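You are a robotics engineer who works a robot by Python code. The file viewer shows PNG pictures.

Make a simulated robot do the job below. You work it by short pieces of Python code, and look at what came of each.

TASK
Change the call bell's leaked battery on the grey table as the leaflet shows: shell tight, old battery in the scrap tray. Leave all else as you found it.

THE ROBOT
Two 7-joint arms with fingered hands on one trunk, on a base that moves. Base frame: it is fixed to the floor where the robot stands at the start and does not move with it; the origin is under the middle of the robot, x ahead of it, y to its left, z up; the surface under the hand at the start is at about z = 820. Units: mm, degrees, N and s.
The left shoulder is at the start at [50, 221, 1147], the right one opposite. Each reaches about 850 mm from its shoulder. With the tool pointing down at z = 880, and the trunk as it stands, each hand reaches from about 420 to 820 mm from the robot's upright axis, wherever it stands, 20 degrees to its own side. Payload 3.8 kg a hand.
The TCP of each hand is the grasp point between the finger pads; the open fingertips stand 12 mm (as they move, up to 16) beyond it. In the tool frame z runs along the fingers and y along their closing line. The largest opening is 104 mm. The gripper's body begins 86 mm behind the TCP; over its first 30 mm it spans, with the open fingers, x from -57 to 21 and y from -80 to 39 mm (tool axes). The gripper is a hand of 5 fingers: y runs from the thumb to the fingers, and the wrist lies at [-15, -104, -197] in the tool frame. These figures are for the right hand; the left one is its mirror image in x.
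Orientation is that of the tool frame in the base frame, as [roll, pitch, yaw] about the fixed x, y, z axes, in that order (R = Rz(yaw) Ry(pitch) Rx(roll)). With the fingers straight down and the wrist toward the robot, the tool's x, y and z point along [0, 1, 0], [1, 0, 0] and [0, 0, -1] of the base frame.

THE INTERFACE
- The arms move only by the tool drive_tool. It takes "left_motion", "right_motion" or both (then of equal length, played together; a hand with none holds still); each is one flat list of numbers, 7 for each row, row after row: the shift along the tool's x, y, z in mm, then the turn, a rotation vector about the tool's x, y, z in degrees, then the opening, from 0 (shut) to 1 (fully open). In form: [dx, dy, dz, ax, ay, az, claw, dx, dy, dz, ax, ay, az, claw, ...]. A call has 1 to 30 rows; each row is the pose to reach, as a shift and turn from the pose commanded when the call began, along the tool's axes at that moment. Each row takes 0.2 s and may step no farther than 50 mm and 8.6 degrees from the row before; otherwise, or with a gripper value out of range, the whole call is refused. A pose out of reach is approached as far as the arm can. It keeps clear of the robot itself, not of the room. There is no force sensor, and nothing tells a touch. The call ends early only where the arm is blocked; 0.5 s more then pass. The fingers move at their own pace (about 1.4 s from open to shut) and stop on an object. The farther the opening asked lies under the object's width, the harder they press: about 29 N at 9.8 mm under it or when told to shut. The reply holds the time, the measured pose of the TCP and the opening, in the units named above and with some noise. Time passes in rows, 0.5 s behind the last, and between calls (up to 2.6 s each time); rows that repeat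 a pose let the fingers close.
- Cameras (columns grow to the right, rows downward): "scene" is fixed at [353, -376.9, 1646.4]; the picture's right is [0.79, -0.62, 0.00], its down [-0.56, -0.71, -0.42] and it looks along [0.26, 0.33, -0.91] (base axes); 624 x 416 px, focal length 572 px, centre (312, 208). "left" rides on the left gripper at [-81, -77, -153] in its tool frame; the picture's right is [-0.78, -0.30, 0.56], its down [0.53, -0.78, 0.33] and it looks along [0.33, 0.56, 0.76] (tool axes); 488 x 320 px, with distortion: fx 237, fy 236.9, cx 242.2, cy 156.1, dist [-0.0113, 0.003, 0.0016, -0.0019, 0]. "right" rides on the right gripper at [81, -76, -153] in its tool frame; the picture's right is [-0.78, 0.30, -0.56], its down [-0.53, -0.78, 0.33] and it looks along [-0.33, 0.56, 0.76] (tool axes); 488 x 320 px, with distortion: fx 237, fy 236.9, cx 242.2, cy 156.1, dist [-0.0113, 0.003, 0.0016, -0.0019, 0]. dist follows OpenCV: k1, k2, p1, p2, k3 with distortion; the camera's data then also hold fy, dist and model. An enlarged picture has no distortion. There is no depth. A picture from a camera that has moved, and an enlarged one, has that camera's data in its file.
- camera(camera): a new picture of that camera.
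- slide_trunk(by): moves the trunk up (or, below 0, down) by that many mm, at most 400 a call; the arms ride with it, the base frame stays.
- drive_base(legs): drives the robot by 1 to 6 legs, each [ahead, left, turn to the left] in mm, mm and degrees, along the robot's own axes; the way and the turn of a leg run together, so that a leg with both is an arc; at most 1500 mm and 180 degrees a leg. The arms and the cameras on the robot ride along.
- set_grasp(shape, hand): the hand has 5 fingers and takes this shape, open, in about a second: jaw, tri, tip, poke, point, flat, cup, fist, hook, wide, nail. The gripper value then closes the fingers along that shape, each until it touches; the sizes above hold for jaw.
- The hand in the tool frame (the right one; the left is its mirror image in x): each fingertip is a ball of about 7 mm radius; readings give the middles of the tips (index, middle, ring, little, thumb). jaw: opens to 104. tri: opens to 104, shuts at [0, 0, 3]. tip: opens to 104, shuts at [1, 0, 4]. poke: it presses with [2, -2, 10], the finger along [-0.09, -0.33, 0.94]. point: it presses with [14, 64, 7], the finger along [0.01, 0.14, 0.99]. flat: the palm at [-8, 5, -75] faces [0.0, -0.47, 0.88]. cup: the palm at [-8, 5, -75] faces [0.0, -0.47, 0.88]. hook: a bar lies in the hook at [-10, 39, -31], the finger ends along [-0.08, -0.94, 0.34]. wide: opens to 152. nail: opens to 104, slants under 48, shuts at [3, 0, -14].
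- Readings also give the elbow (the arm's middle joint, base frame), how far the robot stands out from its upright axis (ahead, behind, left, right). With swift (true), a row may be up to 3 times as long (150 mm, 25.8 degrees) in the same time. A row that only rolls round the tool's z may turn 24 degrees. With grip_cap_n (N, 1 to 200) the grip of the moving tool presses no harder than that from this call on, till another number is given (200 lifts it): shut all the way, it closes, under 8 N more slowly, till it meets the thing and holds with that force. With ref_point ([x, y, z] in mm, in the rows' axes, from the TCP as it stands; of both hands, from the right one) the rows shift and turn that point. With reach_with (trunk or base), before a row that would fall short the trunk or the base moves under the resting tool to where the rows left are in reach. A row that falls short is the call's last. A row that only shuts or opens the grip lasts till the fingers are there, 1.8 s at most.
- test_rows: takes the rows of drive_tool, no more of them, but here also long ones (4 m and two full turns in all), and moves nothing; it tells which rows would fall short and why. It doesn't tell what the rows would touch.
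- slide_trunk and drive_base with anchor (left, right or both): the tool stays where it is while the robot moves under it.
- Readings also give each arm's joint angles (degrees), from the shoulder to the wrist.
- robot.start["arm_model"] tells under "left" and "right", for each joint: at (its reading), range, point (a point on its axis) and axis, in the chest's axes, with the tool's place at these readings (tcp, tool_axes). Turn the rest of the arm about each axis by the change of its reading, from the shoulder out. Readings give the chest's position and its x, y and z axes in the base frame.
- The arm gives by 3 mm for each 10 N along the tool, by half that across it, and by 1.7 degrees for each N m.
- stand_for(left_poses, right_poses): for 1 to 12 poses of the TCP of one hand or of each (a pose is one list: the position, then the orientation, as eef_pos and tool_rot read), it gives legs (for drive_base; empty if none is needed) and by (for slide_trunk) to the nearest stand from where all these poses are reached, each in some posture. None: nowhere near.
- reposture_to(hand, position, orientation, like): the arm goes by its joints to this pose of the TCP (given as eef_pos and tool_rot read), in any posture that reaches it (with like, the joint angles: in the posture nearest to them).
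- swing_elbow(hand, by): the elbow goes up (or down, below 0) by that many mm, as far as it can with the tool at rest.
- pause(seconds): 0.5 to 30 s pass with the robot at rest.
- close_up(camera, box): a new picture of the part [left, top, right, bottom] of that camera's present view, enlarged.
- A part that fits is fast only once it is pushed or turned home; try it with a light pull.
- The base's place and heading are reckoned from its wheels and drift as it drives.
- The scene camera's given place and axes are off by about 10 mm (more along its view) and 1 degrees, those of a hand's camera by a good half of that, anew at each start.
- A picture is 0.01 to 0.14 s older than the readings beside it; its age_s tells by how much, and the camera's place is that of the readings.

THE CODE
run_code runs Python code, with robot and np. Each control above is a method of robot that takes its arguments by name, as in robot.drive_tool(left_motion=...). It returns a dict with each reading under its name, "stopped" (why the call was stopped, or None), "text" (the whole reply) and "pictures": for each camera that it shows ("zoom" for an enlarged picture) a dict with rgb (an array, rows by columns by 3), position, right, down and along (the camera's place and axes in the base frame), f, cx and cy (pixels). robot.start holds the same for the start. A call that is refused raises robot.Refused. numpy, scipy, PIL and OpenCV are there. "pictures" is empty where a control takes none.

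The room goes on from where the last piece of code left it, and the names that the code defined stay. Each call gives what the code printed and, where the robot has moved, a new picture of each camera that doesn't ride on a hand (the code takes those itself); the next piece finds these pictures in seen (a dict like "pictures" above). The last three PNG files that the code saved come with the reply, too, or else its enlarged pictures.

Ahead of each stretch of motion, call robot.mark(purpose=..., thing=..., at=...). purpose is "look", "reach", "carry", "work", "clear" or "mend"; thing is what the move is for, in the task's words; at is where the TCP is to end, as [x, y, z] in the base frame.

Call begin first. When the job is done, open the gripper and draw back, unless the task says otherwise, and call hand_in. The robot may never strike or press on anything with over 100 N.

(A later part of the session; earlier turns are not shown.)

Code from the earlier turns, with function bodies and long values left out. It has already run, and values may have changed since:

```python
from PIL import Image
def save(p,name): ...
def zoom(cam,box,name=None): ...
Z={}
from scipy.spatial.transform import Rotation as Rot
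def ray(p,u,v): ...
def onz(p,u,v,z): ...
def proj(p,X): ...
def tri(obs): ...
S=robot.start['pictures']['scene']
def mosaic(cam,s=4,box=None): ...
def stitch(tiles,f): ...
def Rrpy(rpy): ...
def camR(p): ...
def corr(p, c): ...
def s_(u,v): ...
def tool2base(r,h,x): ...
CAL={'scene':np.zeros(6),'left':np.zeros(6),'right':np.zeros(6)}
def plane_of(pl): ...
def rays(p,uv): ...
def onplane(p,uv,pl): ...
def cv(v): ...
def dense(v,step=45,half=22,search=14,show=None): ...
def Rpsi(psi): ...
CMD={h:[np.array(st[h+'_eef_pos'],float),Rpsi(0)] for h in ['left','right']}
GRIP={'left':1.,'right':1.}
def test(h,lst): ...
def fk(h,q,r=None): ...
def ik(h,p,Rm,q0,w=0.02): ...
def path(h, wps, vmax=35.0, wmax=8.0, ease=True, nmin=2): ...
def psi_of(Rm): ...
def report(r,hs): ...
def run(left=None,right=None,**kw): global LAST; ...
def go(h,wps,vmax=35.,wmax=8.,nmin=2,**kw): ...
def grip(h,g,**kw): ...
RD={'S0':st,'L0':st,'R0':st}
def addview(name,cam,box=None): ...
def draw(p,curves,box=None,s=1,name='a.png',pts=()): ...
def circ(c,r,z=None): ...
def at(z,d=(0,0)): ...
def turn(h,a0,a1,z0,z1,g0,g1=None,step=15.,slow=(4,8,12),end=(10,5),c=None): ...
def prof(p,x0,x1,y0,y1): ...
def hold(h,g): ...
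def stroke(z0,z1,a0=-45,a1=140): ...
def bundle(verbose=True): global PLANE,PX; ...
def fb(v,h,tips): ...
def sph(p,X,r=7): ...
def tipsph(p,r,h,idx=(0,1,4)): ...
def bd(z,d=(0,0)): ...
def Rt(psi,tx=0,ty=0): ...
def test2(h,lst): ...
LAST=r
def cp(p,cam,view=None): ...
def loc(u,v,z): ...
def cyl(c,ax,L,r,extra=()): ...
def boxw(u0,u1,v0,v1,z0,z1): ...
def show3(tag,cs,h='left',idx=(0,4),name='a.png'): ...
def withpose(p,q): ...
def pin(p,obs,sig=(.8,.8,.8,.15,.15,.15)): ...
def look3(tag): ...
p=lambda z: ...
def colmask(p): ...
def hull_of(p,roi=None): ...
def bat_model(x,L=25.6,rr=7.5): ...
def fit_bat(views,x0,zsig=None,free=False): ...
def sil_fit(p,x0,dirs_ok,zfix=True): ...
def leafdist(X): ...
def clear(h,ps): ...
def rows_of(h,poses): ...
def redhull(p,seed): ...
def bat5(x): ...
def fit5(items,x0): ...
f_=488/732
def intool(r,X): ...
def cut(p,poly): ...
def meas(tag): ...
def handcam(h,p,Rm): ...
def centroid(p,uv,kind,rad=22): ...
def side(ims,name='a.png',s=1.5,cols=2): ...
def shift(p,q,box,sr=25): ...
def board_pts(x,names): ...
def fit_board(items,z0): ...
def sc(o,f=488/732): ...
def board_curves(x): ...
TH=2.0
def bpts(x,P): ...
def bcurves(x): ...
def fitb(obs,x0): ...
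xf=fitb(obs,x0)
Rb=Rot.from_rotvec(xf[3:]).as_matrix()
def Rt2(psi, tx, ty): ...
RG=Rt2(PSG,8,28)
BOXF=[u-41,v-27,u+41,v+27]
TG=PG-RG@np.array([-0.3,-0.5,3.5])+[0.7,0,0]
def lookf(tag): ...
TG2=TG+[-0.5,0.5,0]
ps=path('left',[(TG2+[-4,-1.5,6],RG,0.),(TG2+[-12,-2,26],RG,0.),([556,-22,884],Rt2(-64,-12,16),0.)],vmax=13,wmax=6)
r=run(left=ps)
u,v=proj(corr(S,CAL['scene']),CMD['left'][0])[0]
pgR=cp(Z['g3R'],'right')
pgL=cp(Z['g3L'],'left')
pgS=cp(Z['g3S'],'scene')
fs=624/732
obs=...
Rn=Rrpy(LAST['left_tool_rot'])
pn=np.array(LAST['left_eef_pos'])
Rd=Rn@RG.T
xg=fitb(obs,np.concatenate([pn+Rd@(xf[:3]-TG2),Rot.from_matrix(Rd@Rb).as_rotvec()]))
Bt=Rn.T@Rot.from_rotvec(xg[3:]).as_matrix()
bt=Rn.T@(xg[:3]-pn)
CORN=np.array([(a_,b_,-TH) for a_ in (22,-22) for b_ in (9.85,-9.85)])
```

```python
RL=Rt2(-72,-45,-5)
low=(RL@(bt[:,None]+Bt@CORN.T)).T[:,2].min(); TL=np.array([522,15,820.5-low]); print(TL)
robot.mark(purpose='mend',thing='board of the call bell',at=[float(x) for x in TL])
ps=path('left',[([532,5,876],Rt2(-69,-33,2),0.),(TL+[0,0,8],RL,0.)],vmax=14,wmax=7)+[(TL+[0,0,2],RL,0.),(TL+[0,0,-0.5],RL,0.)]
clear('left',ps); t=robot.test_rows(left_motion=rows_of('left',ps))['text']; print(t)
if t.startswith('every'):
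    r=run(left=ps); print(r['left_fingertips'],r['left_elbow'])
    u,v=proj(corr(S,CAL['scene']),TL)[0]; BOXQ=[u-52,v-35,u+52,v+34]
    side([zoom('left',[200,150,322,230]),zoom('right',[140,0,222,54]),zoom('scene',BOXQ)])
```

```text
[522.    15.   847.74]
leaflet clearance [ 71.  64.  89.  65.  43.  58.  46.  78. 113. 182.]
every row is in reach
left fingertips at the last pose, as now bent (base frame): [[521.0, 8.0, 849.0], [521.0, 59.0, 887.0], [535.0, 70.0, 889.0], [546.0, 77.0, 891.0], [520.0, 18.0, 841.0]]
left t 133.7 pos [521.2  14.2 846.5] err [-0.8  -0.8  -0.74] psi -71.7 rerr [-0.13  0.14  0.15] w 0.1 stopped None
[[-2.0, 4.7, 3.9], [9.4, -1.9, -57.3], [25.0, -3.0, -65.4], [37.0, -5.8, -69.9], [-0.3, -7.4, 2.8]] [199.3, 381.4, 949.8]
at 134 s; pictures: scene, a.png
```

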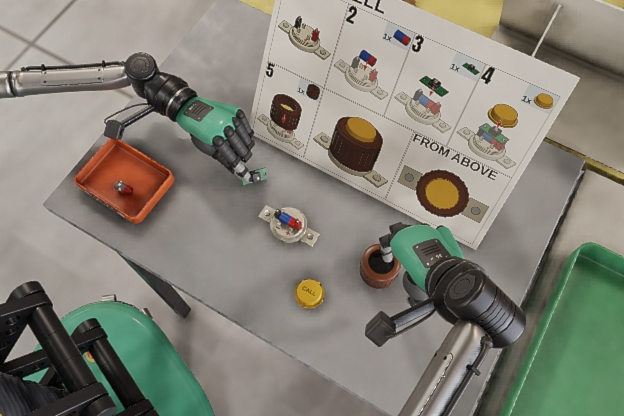

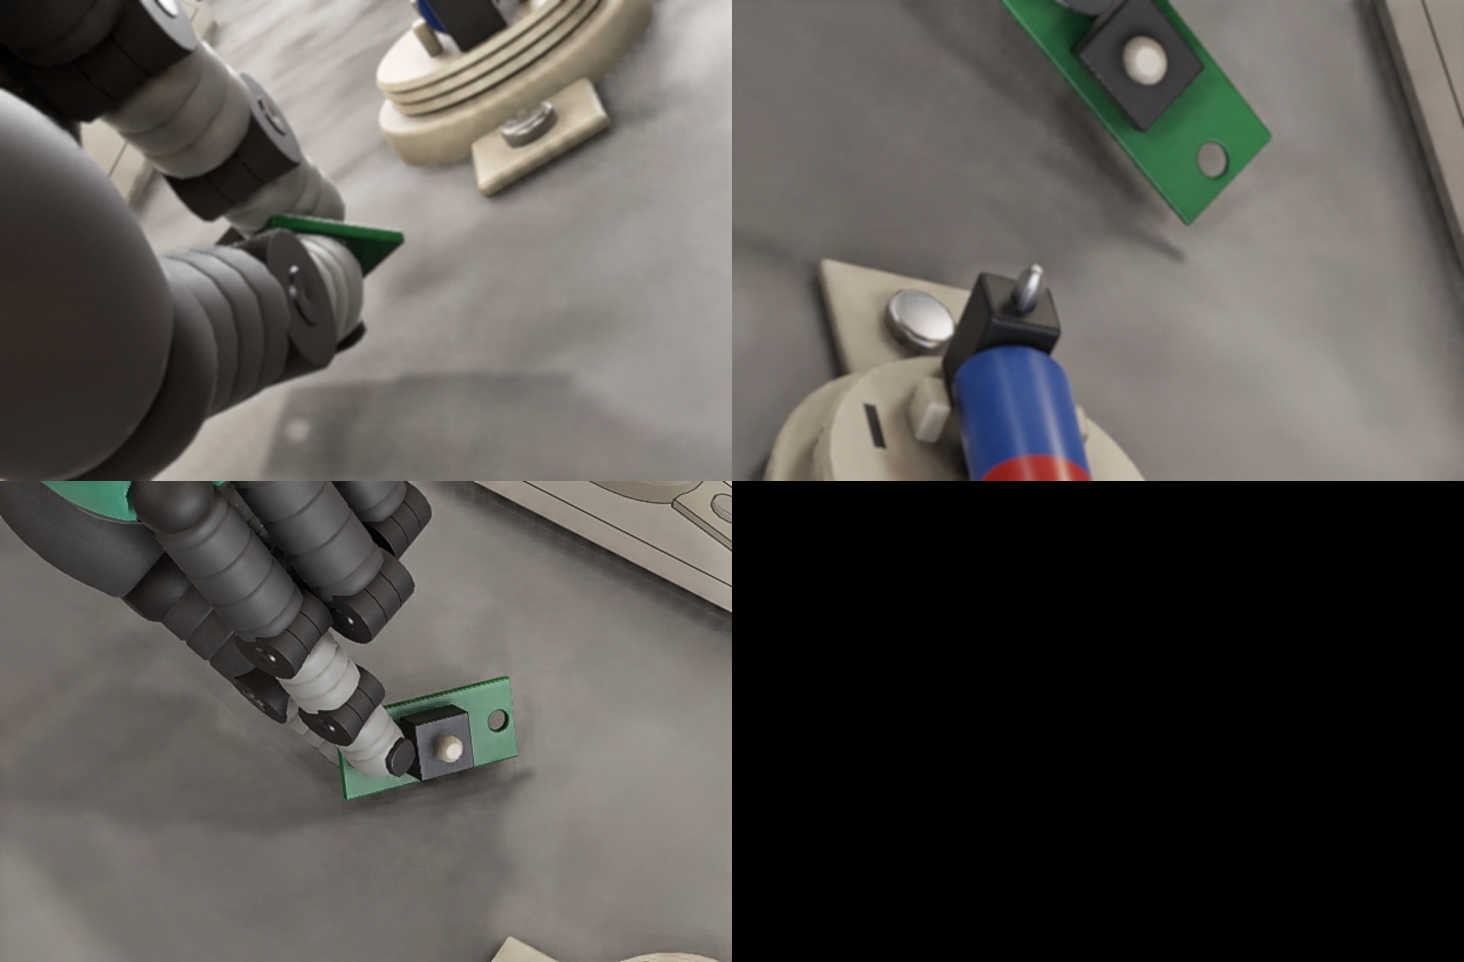

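```python
qL=cp(zoom('left',[200,150,322,230]),'left'); qR=cp(zoom('right',[140,0,222,54]),'right'); qS=cp(zoom('scene',BOXQ),'scene')
def sS_(u,v): return u*624/732,(v-481)*416/481
def sR_(u,v): return (u-732)*f_,v*f_
obs=[(qR,(22,9.85,0),*sR_(1272,135)),(qR,(22,-9.85,0),*sR_(1188,224)),(qR,(18.1,0,0),*sR_(1213,159)),(qR,(0,0,11.25),*sR_(1149,62)),(qR,(6,-6,7),*sR_(1145,129)),(qR,(6,6,7),*sR_(1203,65)),
(qS,(22,9.85,0),*sS_(510,680)),(qS,(22,-9.85,0),*sS_(518,756)),(qS,(-22,-9.85,0),*sS_(348,799)),(qS,(18.1,0,0),*sS_(498,720)),(qS,(0,0,11.25),*sS_(454,750)),
(qL,(-22,-9.85,0),404*f_,232*f_),(qL,(-22,9.85,0),272*f_,215*f_)]
Rn=Rrpy(LAST['left_tool_rot']); pn=np.array(LAST['left_eef_pos'])
xg=fitb(obs,np.concatenate([pn+Rn@bt,Rot.from_matrix(Rn@Bt).as_rotvec()]))
print(bpts(xg,CORN)); print(tool2base(LAST,'left',LAST['left_fingertips'])[[0,4]])
```

```text
centre [533.69   8.01 836.96] 
axes [[ 0.92 -0.17 -0.36]
 [ 0.39  0.58  0.71]
 [ 0.09 -0.79  0.6 ]] rms 1.36
[[557.5   11.71 834.81]
 [549.87   0.2  820.76]
 [517.14  19.01 850.75]
 [509.51   7.5  836.7 ]]
[[520.84   7.82 847.21]
 [519.65  17.13 839.31]]
at 134 s; pictures: 410_zoom.png, 411_zoom.png, 412_zoom.png
```

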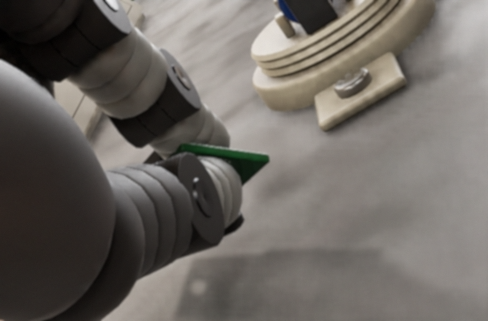

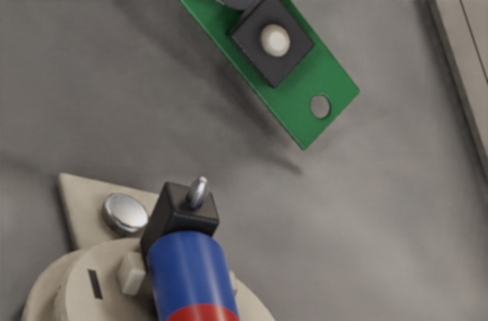

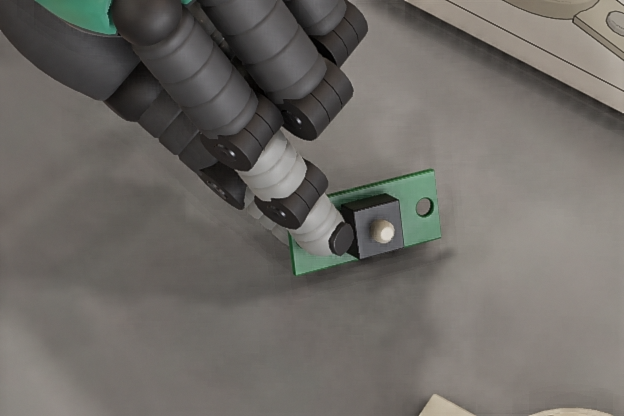

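```python
T1=TL+[0,0,-6]
r=run(left=[(TL+[0,0,-3],RL,0.),(T1,RL,0.),(T1,RL,0.),(T1,RL,0.13)])
dz=-RL[:,2]; dh=np.array([dz[0],dz[1],0]); dh/=np.linalg.norm(dh)
r=run(left=[(T1+dh*a_+[0,0,b_],RL,0.14) for a_,b_ in ((3,1),(7,2),(12,4),(18,8),(24,14),(30,22))])
side([zoom('left',[200,130,382,250]),zoom('right',[140,0,222,54]),zoom('scene',BOXQ)])
```

```text
left t 136.0 pos [521.4  14.4 842.3] err [-0.6  -0.6   0.56] psi -71.8 rerr [0.06 0.19 0.03] w 11.5 stopped None
left t 137.6 pos [515.6  44.1 863.1] err [-0.7  -0.35 -0.64] psi -71.8 rerr [0.06 0.19 0.03] w 12.2 stopped None
at 138 s; pictures: scene, a.png
```

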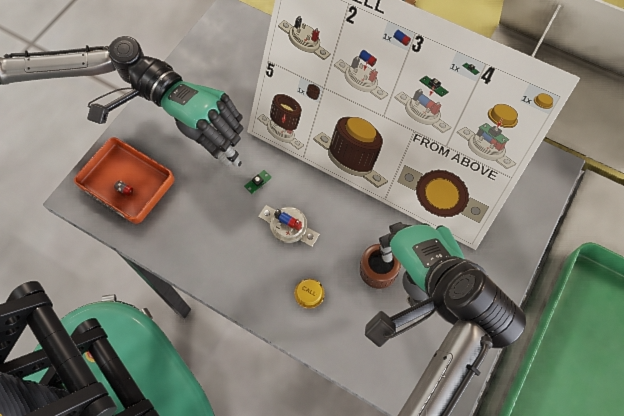

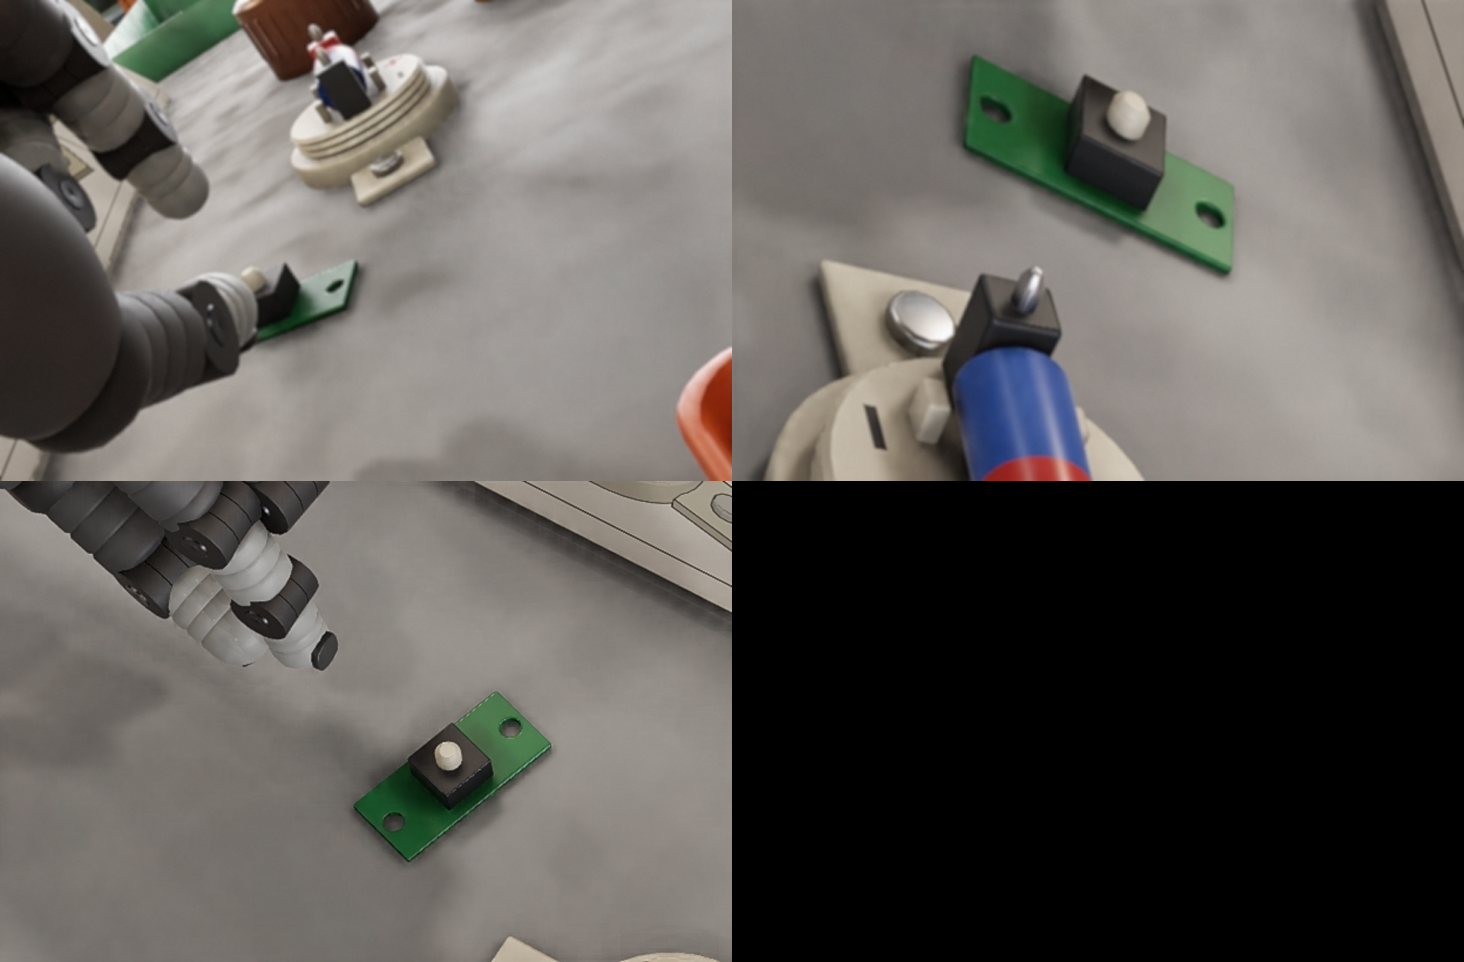

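```python
qR=cp(zoom('right',[140,0,222,54]),'right'); qS=cp(zoom('scene',BOXQ),'scene')
qR=pin(qR,[('tabLn',*sR_(823,261)),('pinL',*sR_(1036,268)),('minus',*sR_(875,426)),('scL',*sR_(922,317))])
pts={'FL':[(qR,*sR_(1235,187)),(qS,*sS_(497,691))],'FR':[(qR,*sR_(1231,266)),(qS,*sS_(552,744))],'NR':[(qR,*sR_(963,143)),(qS,*sS_(408,858))],'NL':[(qR,*sR_(974,55)),(qS,*sS_(354,805))],
'hF':[(qR,*sR_(1210,214)),(qS,*sS_(511,727))],'hN':[(qR,*sR_(996,108)),(qS,*sS_(394,821))],'swNL':[(qR,*sR_(1085,75)),(qS,*sS_(409,757))],'swFR':[(qR,*sR_(1163,171)),(qS,*sS_(492,757))],'stem':[(qR,*sR_(1130,101)),(qS,*sS_(448,751))]}
W={n_:tri(o) for n_,o in pts.items()}
for n_ in W: print(n_,W[n_][0],np.round(W[n_][1],1))
cB=np.mean([W[n_][0] for n_ in ['FL','FR','NR','NL']],0); d_=W['FL'][0]+W['FR'][0]-W['NL'][0]-W['NR'][0]; hB=np.degrees(np.arctan2(d_[1],d_[0])); print(cB,hB,np.linalg.norm(d_)/2,np.linalg.norm(W['FL'][0]-W['FR'][0]))
print(leafdist(cB))
Image.fromarray(np.array(qS['rgb'])).save('a.png')
```

```text
pin [ 0.27 -0.14 -0.19  0.11 -0.02  0.06] base shift [0.1  0.05 0.34] res [-1.24 -0.37  0.33  0.78  0.05  0.04  0.91 -0.58]
FL [557.07  16.03 821.26] [0.2 0.2]
FR [558.16  -3.79 822.15] [0.1 0.1]
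NR [514.56  -5.99 820.13] [0.3 0.3]
NL [512.98  12.56 821.24] [0. 0.]
hF [553.59   6.08 821.61] [0. 0.]
hN [517.69   3.17 821.65] [0. 0.]
swNL [528.61  11.03 829.16] [0.1 0.1]
swFR [543.1   -1.35 829.91] [0.4 0.4]
stem [535.3    4.45 833.82] [0.3 0.3]
[535.69   4.7  821.2 ] 3.702511977498681 43.94587366924479 19.861698763120742
[68.51]
at 138 s; pictures: a.png
```

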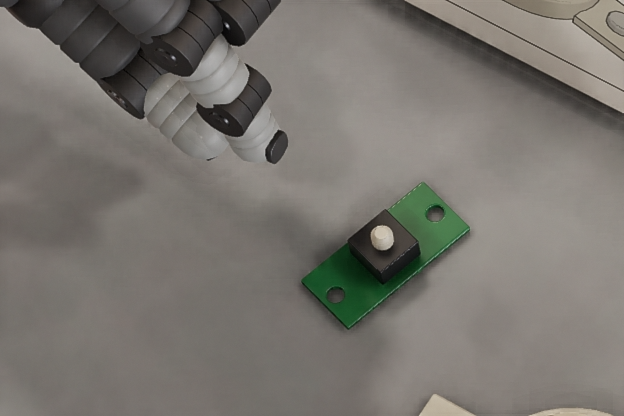

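```python
cB=np.array([535.6,4.6,821.4]); PSN=-86.0
robot.mark(purpose='mend',thing='board of the call bell',at=[535.6,4.6,825])
r=go('left',[([530,18,884],Rt2(-82,-15,-2),0.4),([536,5,884],PSN,0.6)],vmax=20)
r=robot.set_grasp(shape='nail',hand='left'); LAST=r; GRIP['left']=1.; print(r['left_fingertips'],r['left_grip_width'])
r=run(left=[(np.array([536,5,z]),Rpsi(PSN),g) for z,g in ((884,.8),(883,.6),(880,.45),(874,.3),(865,.3),(857,.3),(852,.3))])
print(r['left_fingertips'])
def lookq(tag):
    Z[tag+'L']=zoom('left',[195,140,317,220]); Z[tag+'R']=zoom('right',[150,0,232,54]); Z[tag+'S']=zoom('scene',BOXQ); RD[tag]=LAST
lookq('q1')
xq=np.concatenate([cB,[0,0,np.radians(4)]])
side([draw(cp(Z['q1'+x],cm),bcurves(xq)[:1]+tipsph(cp(Z['q1'+x],cm),LAST,'left',(0,4)),None,1.5,None) for x,cm in (('L','left'),('R','right'),('S','scene'))])
```

```text
left t 139.4 pos [534.2   4.4 883.1] err [-1.8 -0.6 -0.9] psi -86.2 rerr [-0.  -0.  -0.2] w 62.1 stopped None
[[-0.8, 58.1, 2.8], [8.5, -3.3, -47.0], [25.0, -7.0, -55.9], [36.7, -7.2, -61.6], [0.4, -59.1, 1.9]] 103.2
left t 144.8 pos [535.1   3.6 851.7] err [-0.9 -1.4 -0.3] psi -86.1 rerr [-0.11  0.09 -0.1 ] w 30.4 stopped None
[[-1.2, 20.6, -14.2], [9.3, -4.4, -49.0], [25.0, -7.0, -55.9], [36.0, -7.9, -61.9], [-1.3, -23.6, -15.0]]
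at 145 s; pictures: scene, a.png
```

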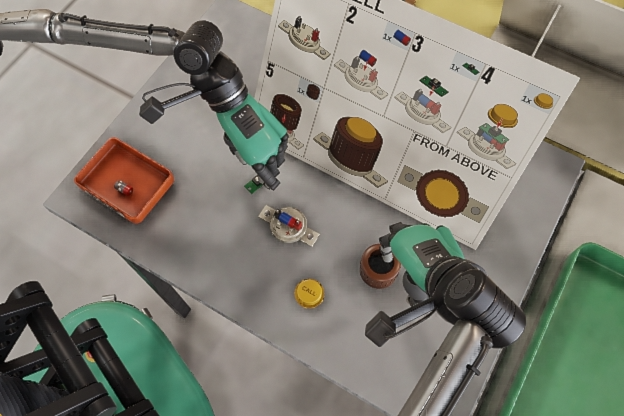

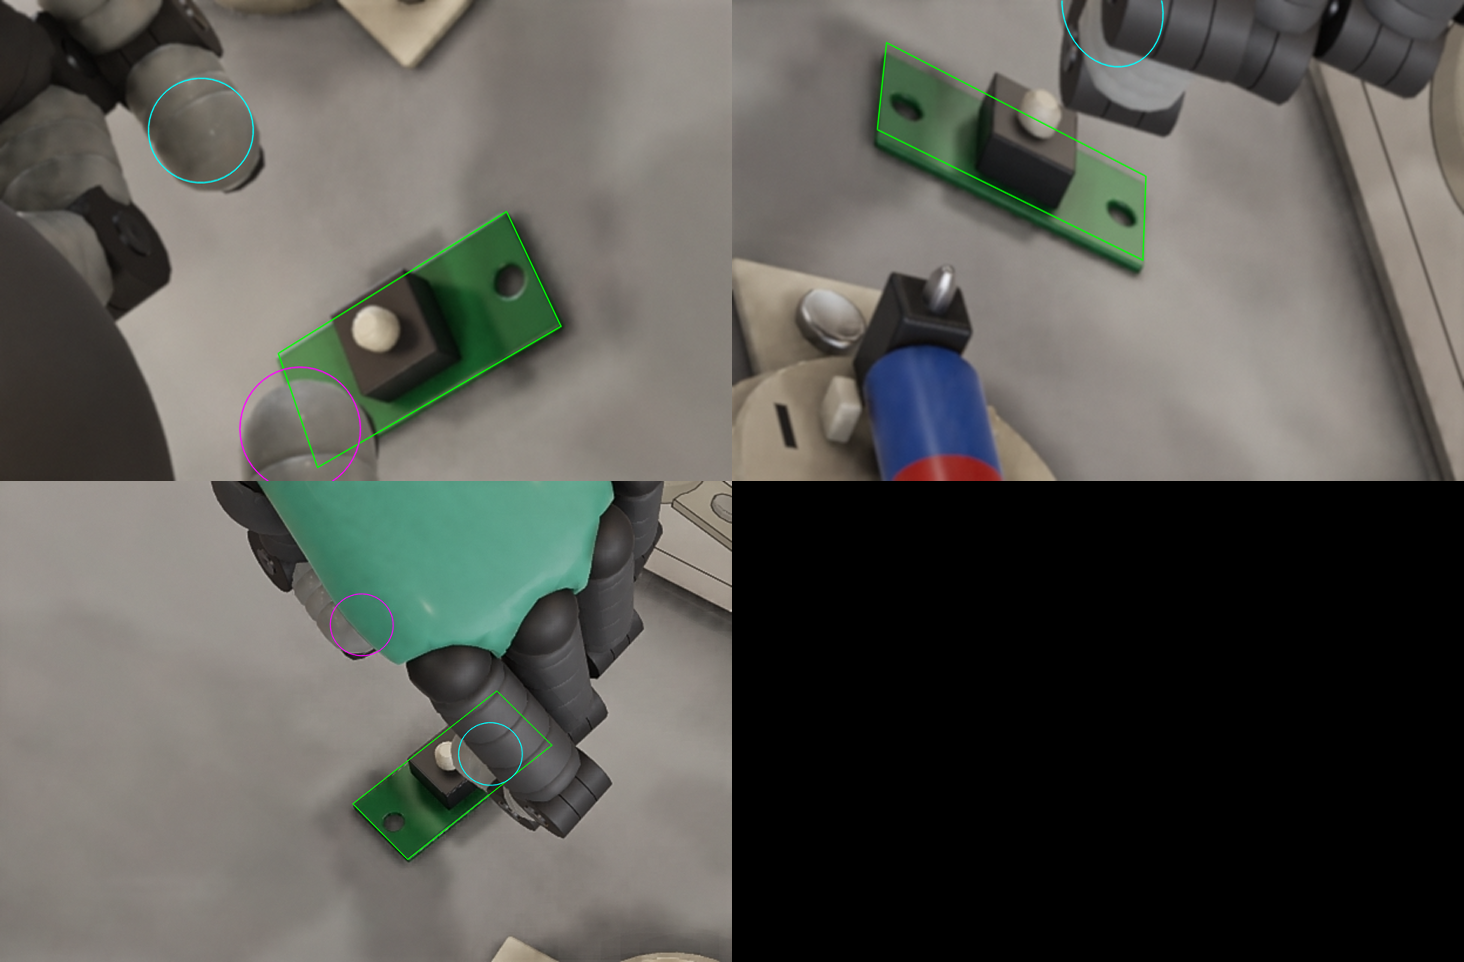

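```python
kS=zoom('scene',[250,160,316,204]); kL=zoom('left',[150,90,272,170]); kR=zoom('right',[170,0,252,54])
Rn=Rrpy(LAST['left_tool_rot']); pn=np.array(LAST['left_eef_pos'])
grid=[np.array([pn+Rn@[-9,y,z] for z in (0,-10,-20,-30,-40,-50)]) for y in (30,40,50,60)]
P_=[pn+Rn@[-9,y,z] for y in (30,40,50,60) for z in (-10,-20,-30,-40)]
side([draw(cp(p,cm),grid,None,2,None,pts=P_) for p,cm in ((kS,'scene'),(kL,'left'))],s=2)
```

```text
at 145 s; pictures: a.png
```

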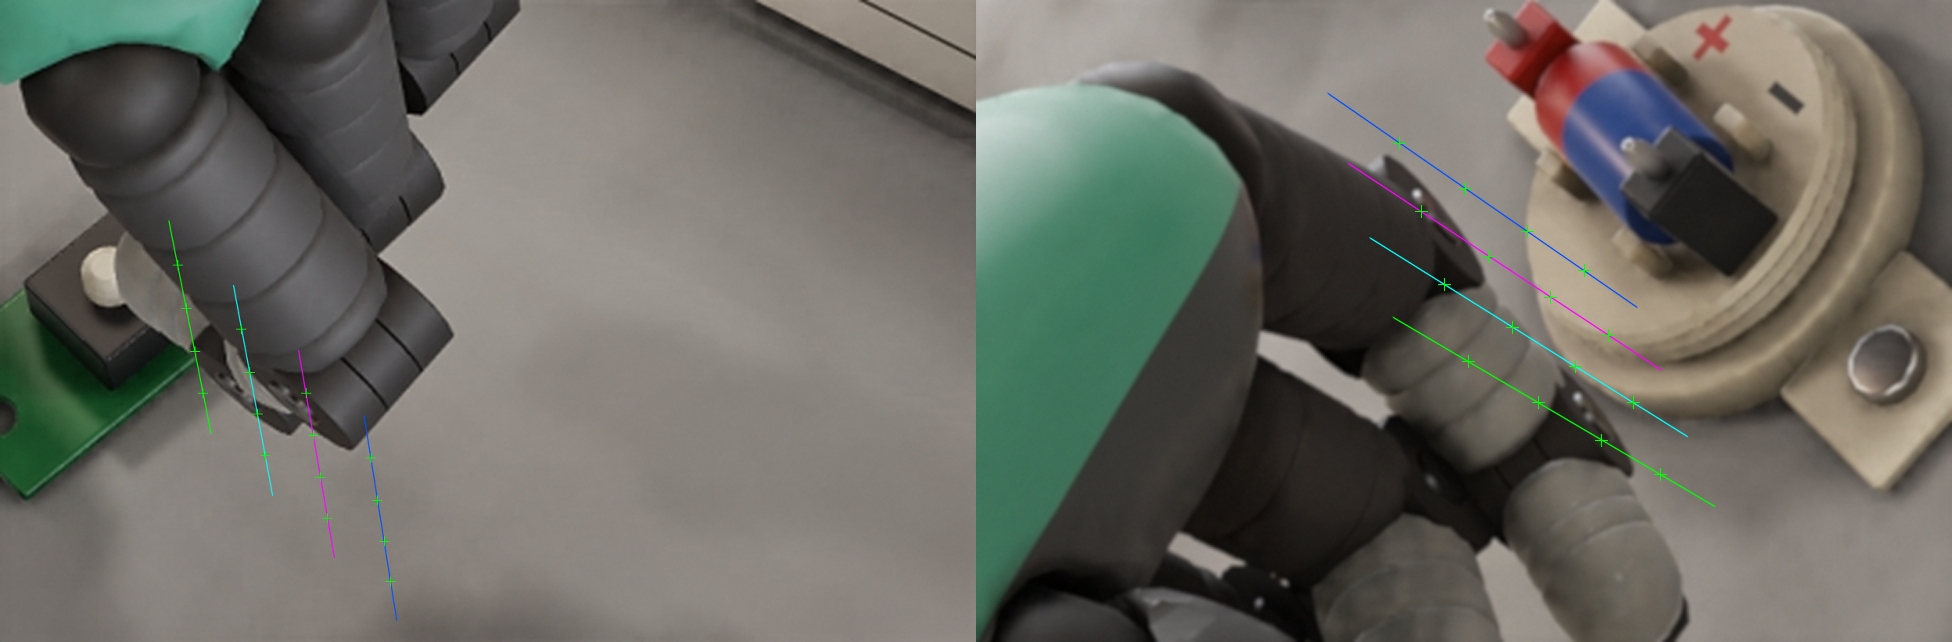

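```python
PN=lambda z:np.array([538.4,4.6,z])
robot.mark(purpose='mend',thing='board of the call bell',at=[538.4,4.6,810])
r=run(left=[(PN(z),Rpsi(PSN),.3) for z in (845,834,824,817,813,810.5)])
print(r['left_fingertips'])
def lookq(tag):
    Z[tag+'L']=zoom('left',[190,140,292,207]); Z[tag+'R']=zoom('right',[150,0,232,54]); Z[tag+'S']=zoom('scene',BOXQ); RD[tag]=LAST
    side([Z[tag+x] for x in 'LRS'])
lookq('q2')
```

```text
left t 146.5 pos [538.1   4.  812.8] err [-0.3 -0.6  2.3] psi -86.0 rerr [-0.21  0.09  0.  ] w 31.5 stopped None
[[-1.5, 22.0, -14.2], [9.1, -4.0, -46.6], [24.7, -6.1, -55.5], [36.0, -7.9, -61.9], [-1.3, -23.6, -15.0]]
at 146 s; pictures: scene, a.png
```

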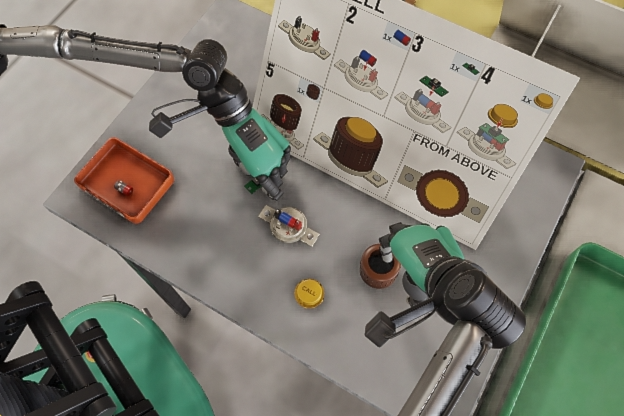

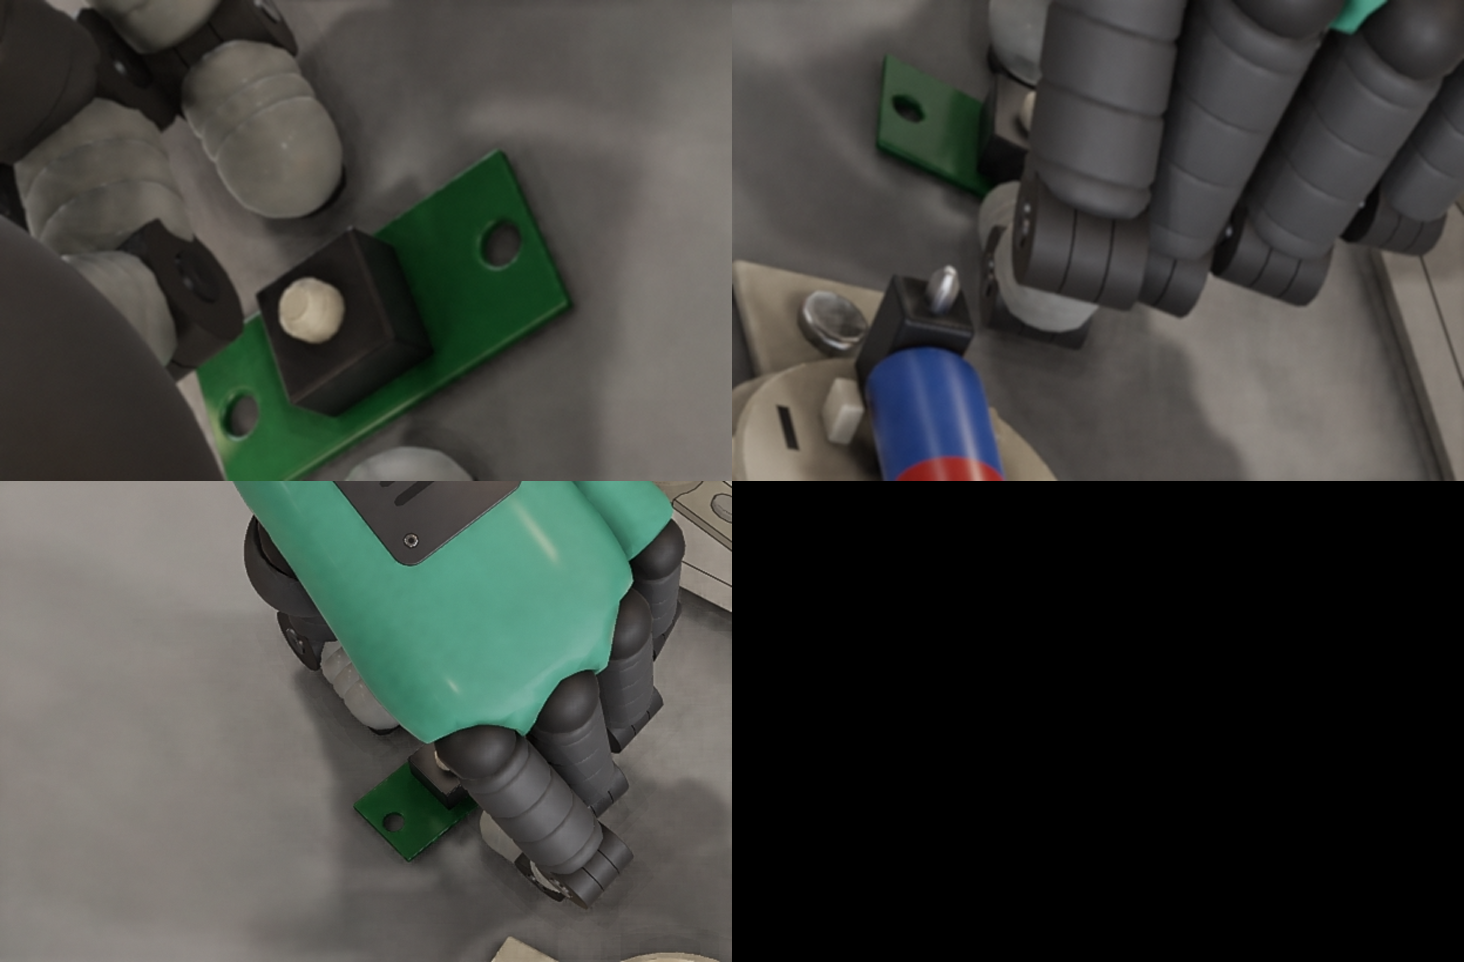

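```python
r=grip('left',0.,grip_cap_n=5); print(r['left_fingertips'])
lookq('q3')
```

```text
left t 147.2 pos [538.3   3.6 812.7] err [-0.1 -1.   2.2] psi -86.0 rerr [-0.2  -0.01 -0.  ] w 21.4 stopped None
[[-2.8, 14.5, -13.8], [9.1, -4.0, -46.6], [24.7, -6.1, -55.5], [36.0, -7.9, -61.9], [-2.8, -18.2, -14.4]]
at 147 s; pictures: scene, a.png
```

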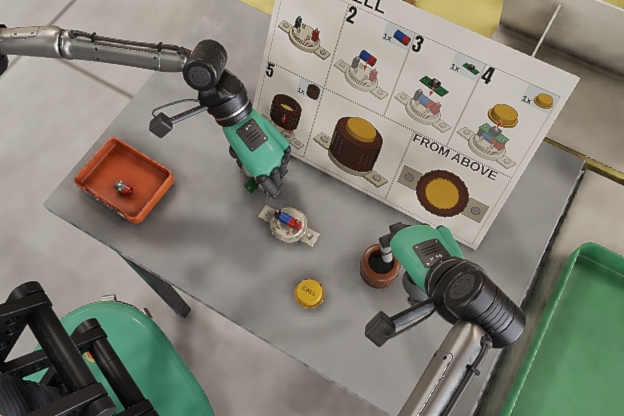

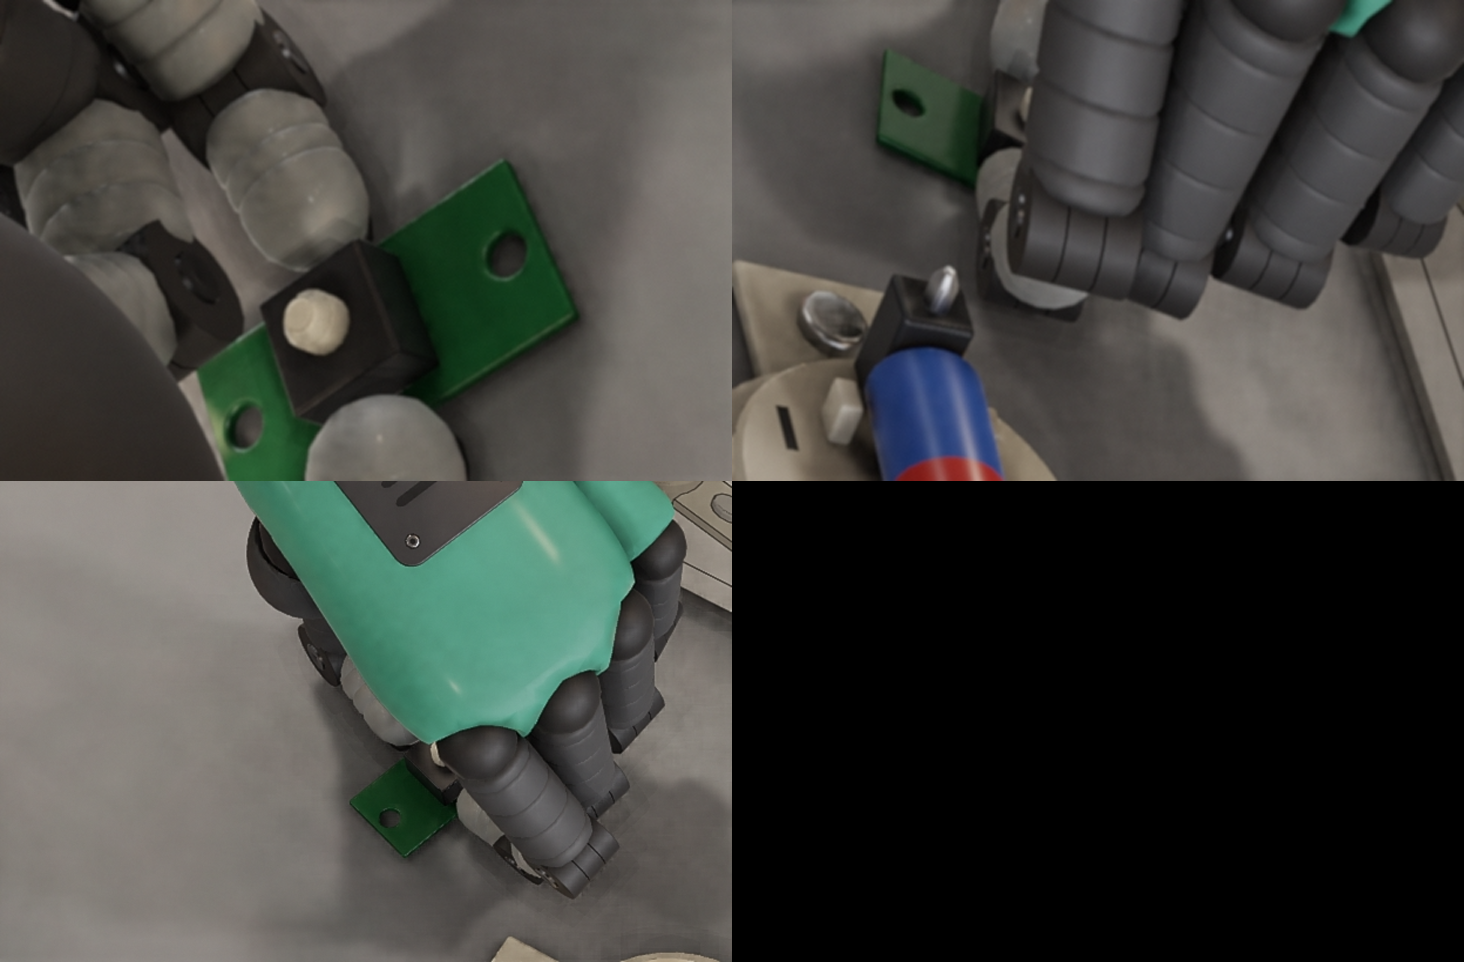

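```python
r=run(left=[(PN(z),Rpsi(PSN),0.) for z in (814,820,828)]); print(r['left_fingertips'])
lookq('q4')
```

```text
left t 148.5 pos [538.    5.9 828.3] err [-0.4  1.3  0.3] psi -86.0 rerr [-0.1  -0.01 -0.  ] w 14.0 stopped None
[[-3.0, 13.8, -12.1], [8.5, -4.3, -55.5], [25.4, -7.5, -61.7], [36.0, -7.3, -68.0], [-2.9, -17.0, -13.8]]
at 148 s; pictures: scene, a.png
```

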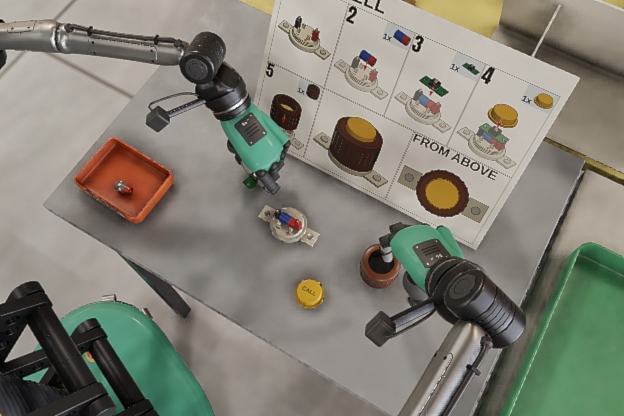

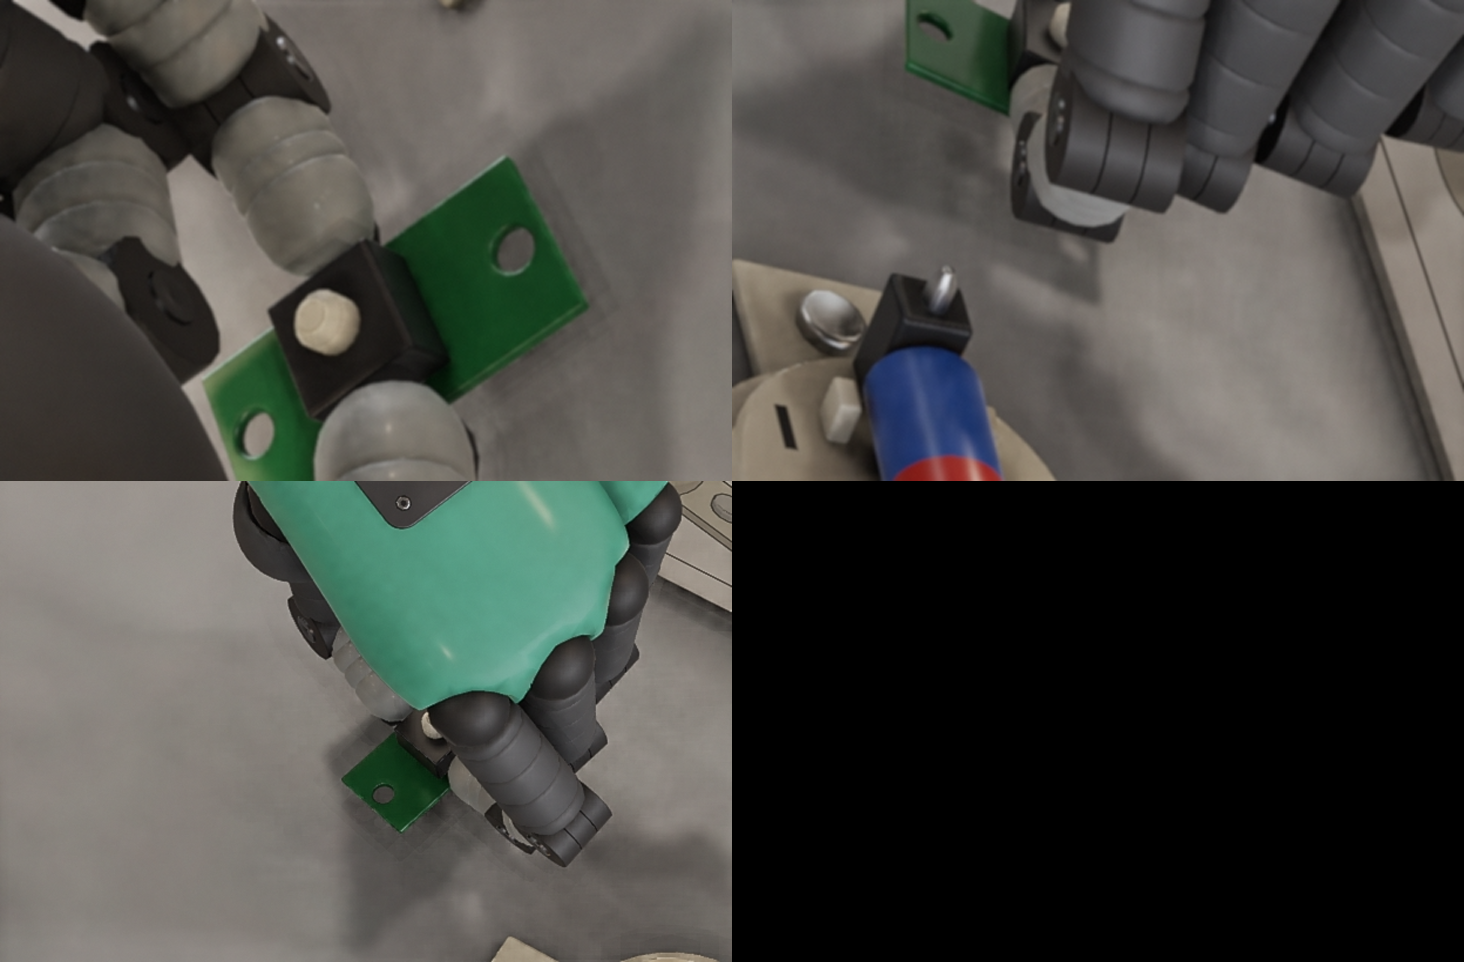

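```python
robot.mark(purpose='carry',thing='board of the call bell',at=[528.8,-85,846])
UVB=[2.5,2.3]; PSB=20.0
ps=path('left',[([538,4,856],-76,0.),([533,-40,878],-25,0.),(loc(UVB[0]+2,UVB[1],873),16,0.),(loc(*UVB,860),PSB,0.)],vmax=20,wmax=7.5)
clear('left',ps); t=robot.test_rows(left_motion=rows_of('left',ps))['text']; print(t)
def lookb(tag):
    Z[tag+'L']=zoom('left',[200,140,302,207]); Z[tag+'R']=zoom('right',[134,5,216,59]); Z[tag+'S']=zoom('scene',[250,185,328,237]); RD[tag]=LAST
    side([Z[tag+x] for x in 'LRS'],s=2)
if t.startswith('every'):
    r=run(left=ps); print(r['left_fingertips']); lookb('k1')
```

```text
leaflet clearance [ 61.  49.  75.  62.  44.  64.  56.  63.  70. 176.]
every row is in reach
left fingertips at the last pose, as now bent (base frame): [[542.0, -83.0, 874.0], [521.0, -78.0, 916.0], [513.0, -64.0, 923.0], [508.0, -54.0, 929.0], [513.0, -94.0, 875.0]]
left t 152.1 pos [528.2 -85.9 859.8] err [-0.74 -0.79 -0.2 ] psi 19.9 rerr [ 0.12  0.26 -0.1 ] w 14.0 stopped None
[[-3.0, 13.8, -12.1], [8.7, -3.1, -57.2], [24.3, -5.2, -64.6], [35.9, -6.3, -68.8], [-2.9, -17.0, -13.8]]
at 152 s; pictures: scene, a.png
```

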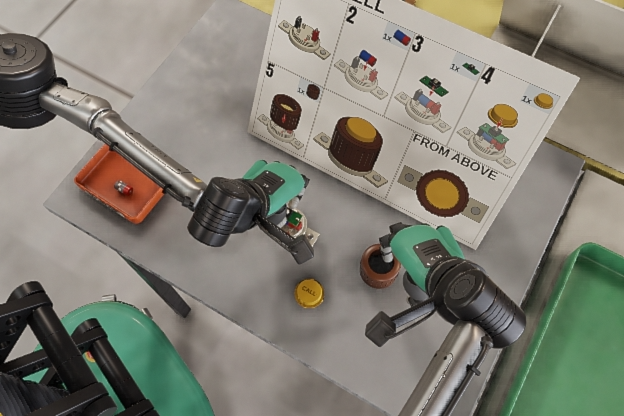

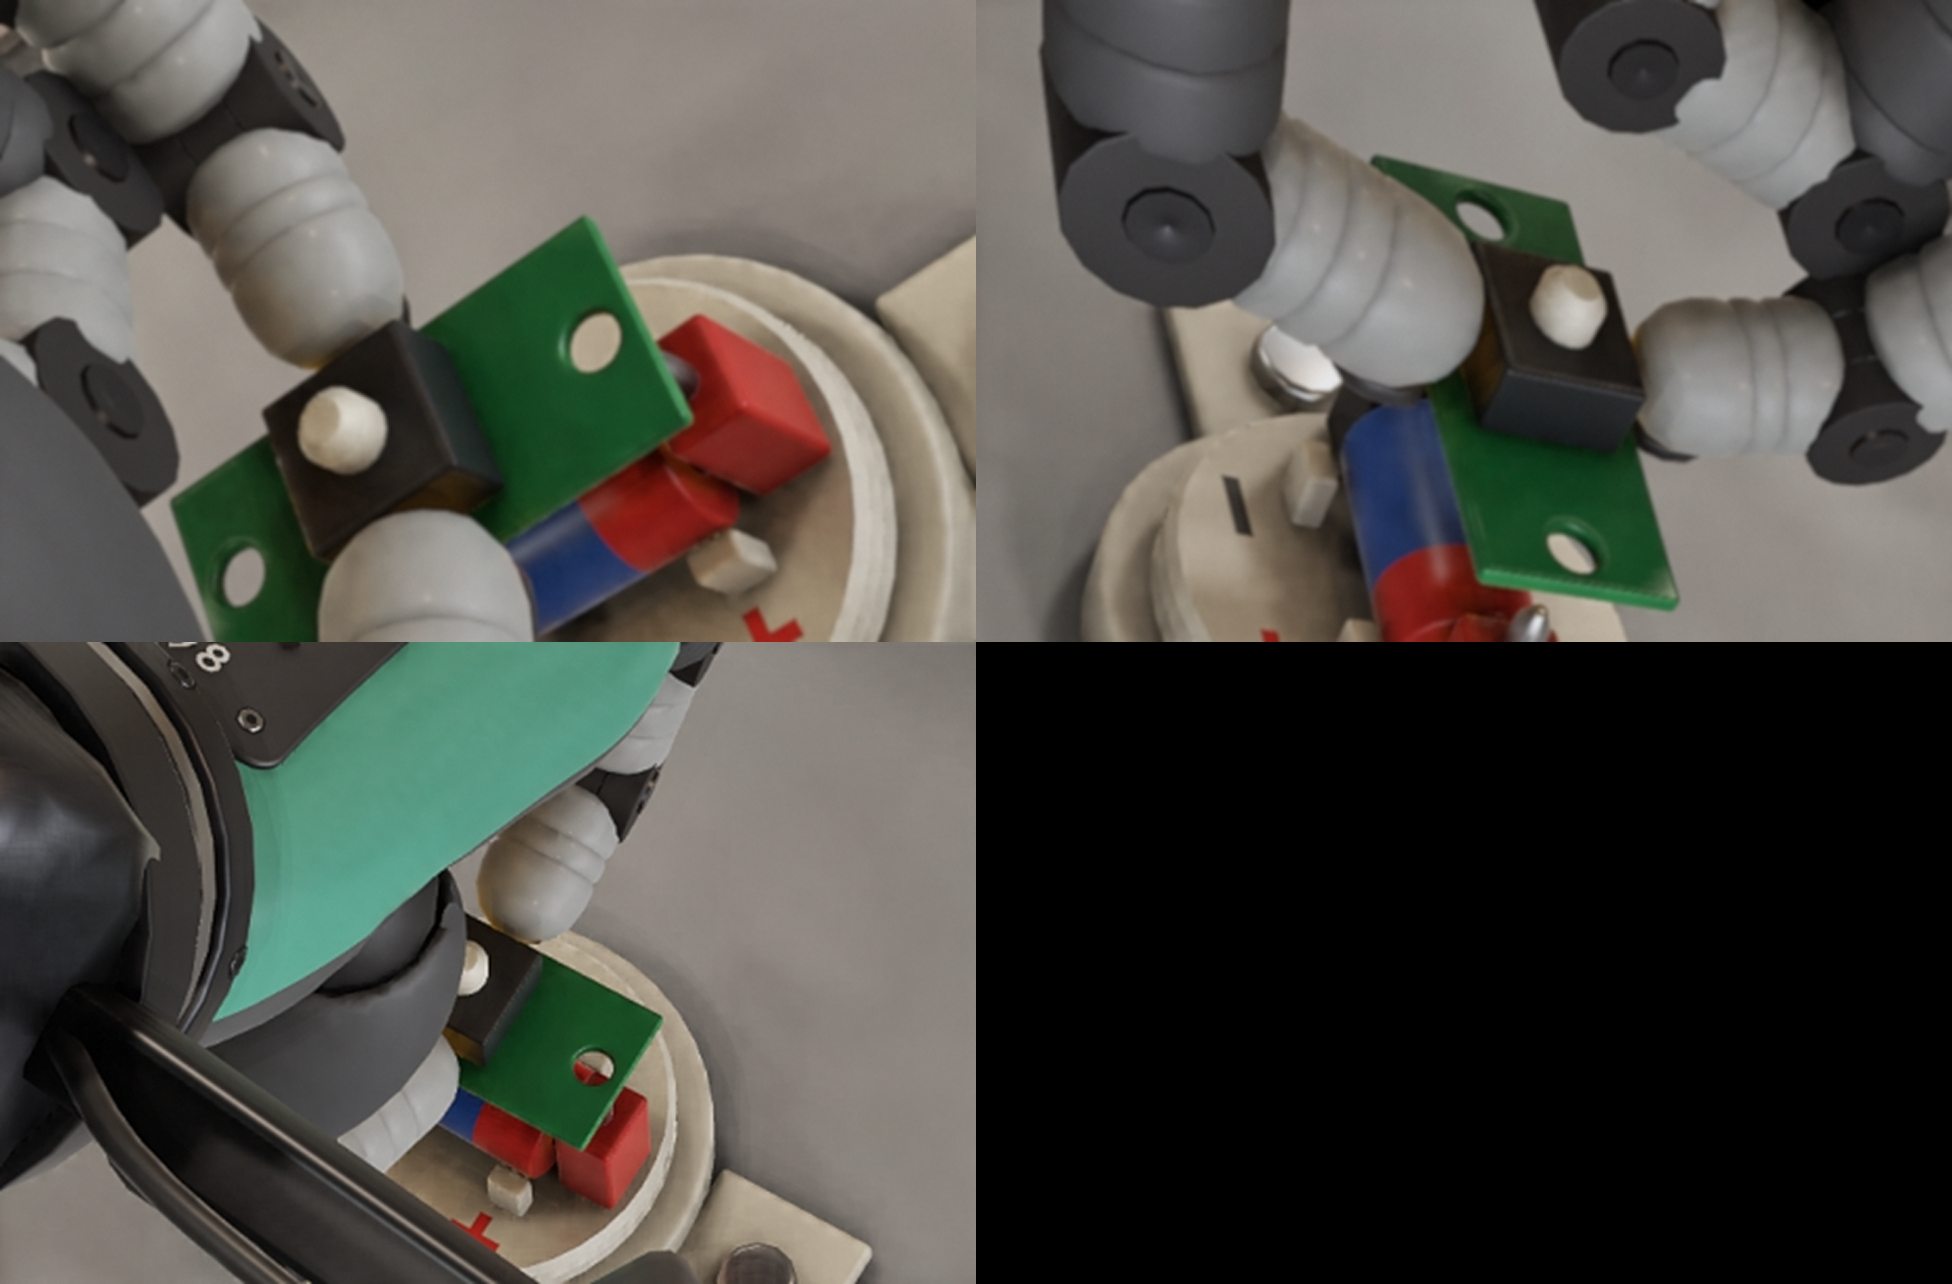

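```python
wL=zoom('left',[250,160,352,227]); wR=zoom('right',[134,25,216,79])
side([draw(cp(wL,'left'),[],None,2,None,pts=[PX[n_] for n_ in ('plus','tabRf','tabRn','pinR')]),draw(cp(wR,'right'),[],None,2,None,pts=[PX[n_] for n_ in ('plus','minus','tabLn','pinR')])],s=2)
```

```text
at 152 s; pictures: a.png
```

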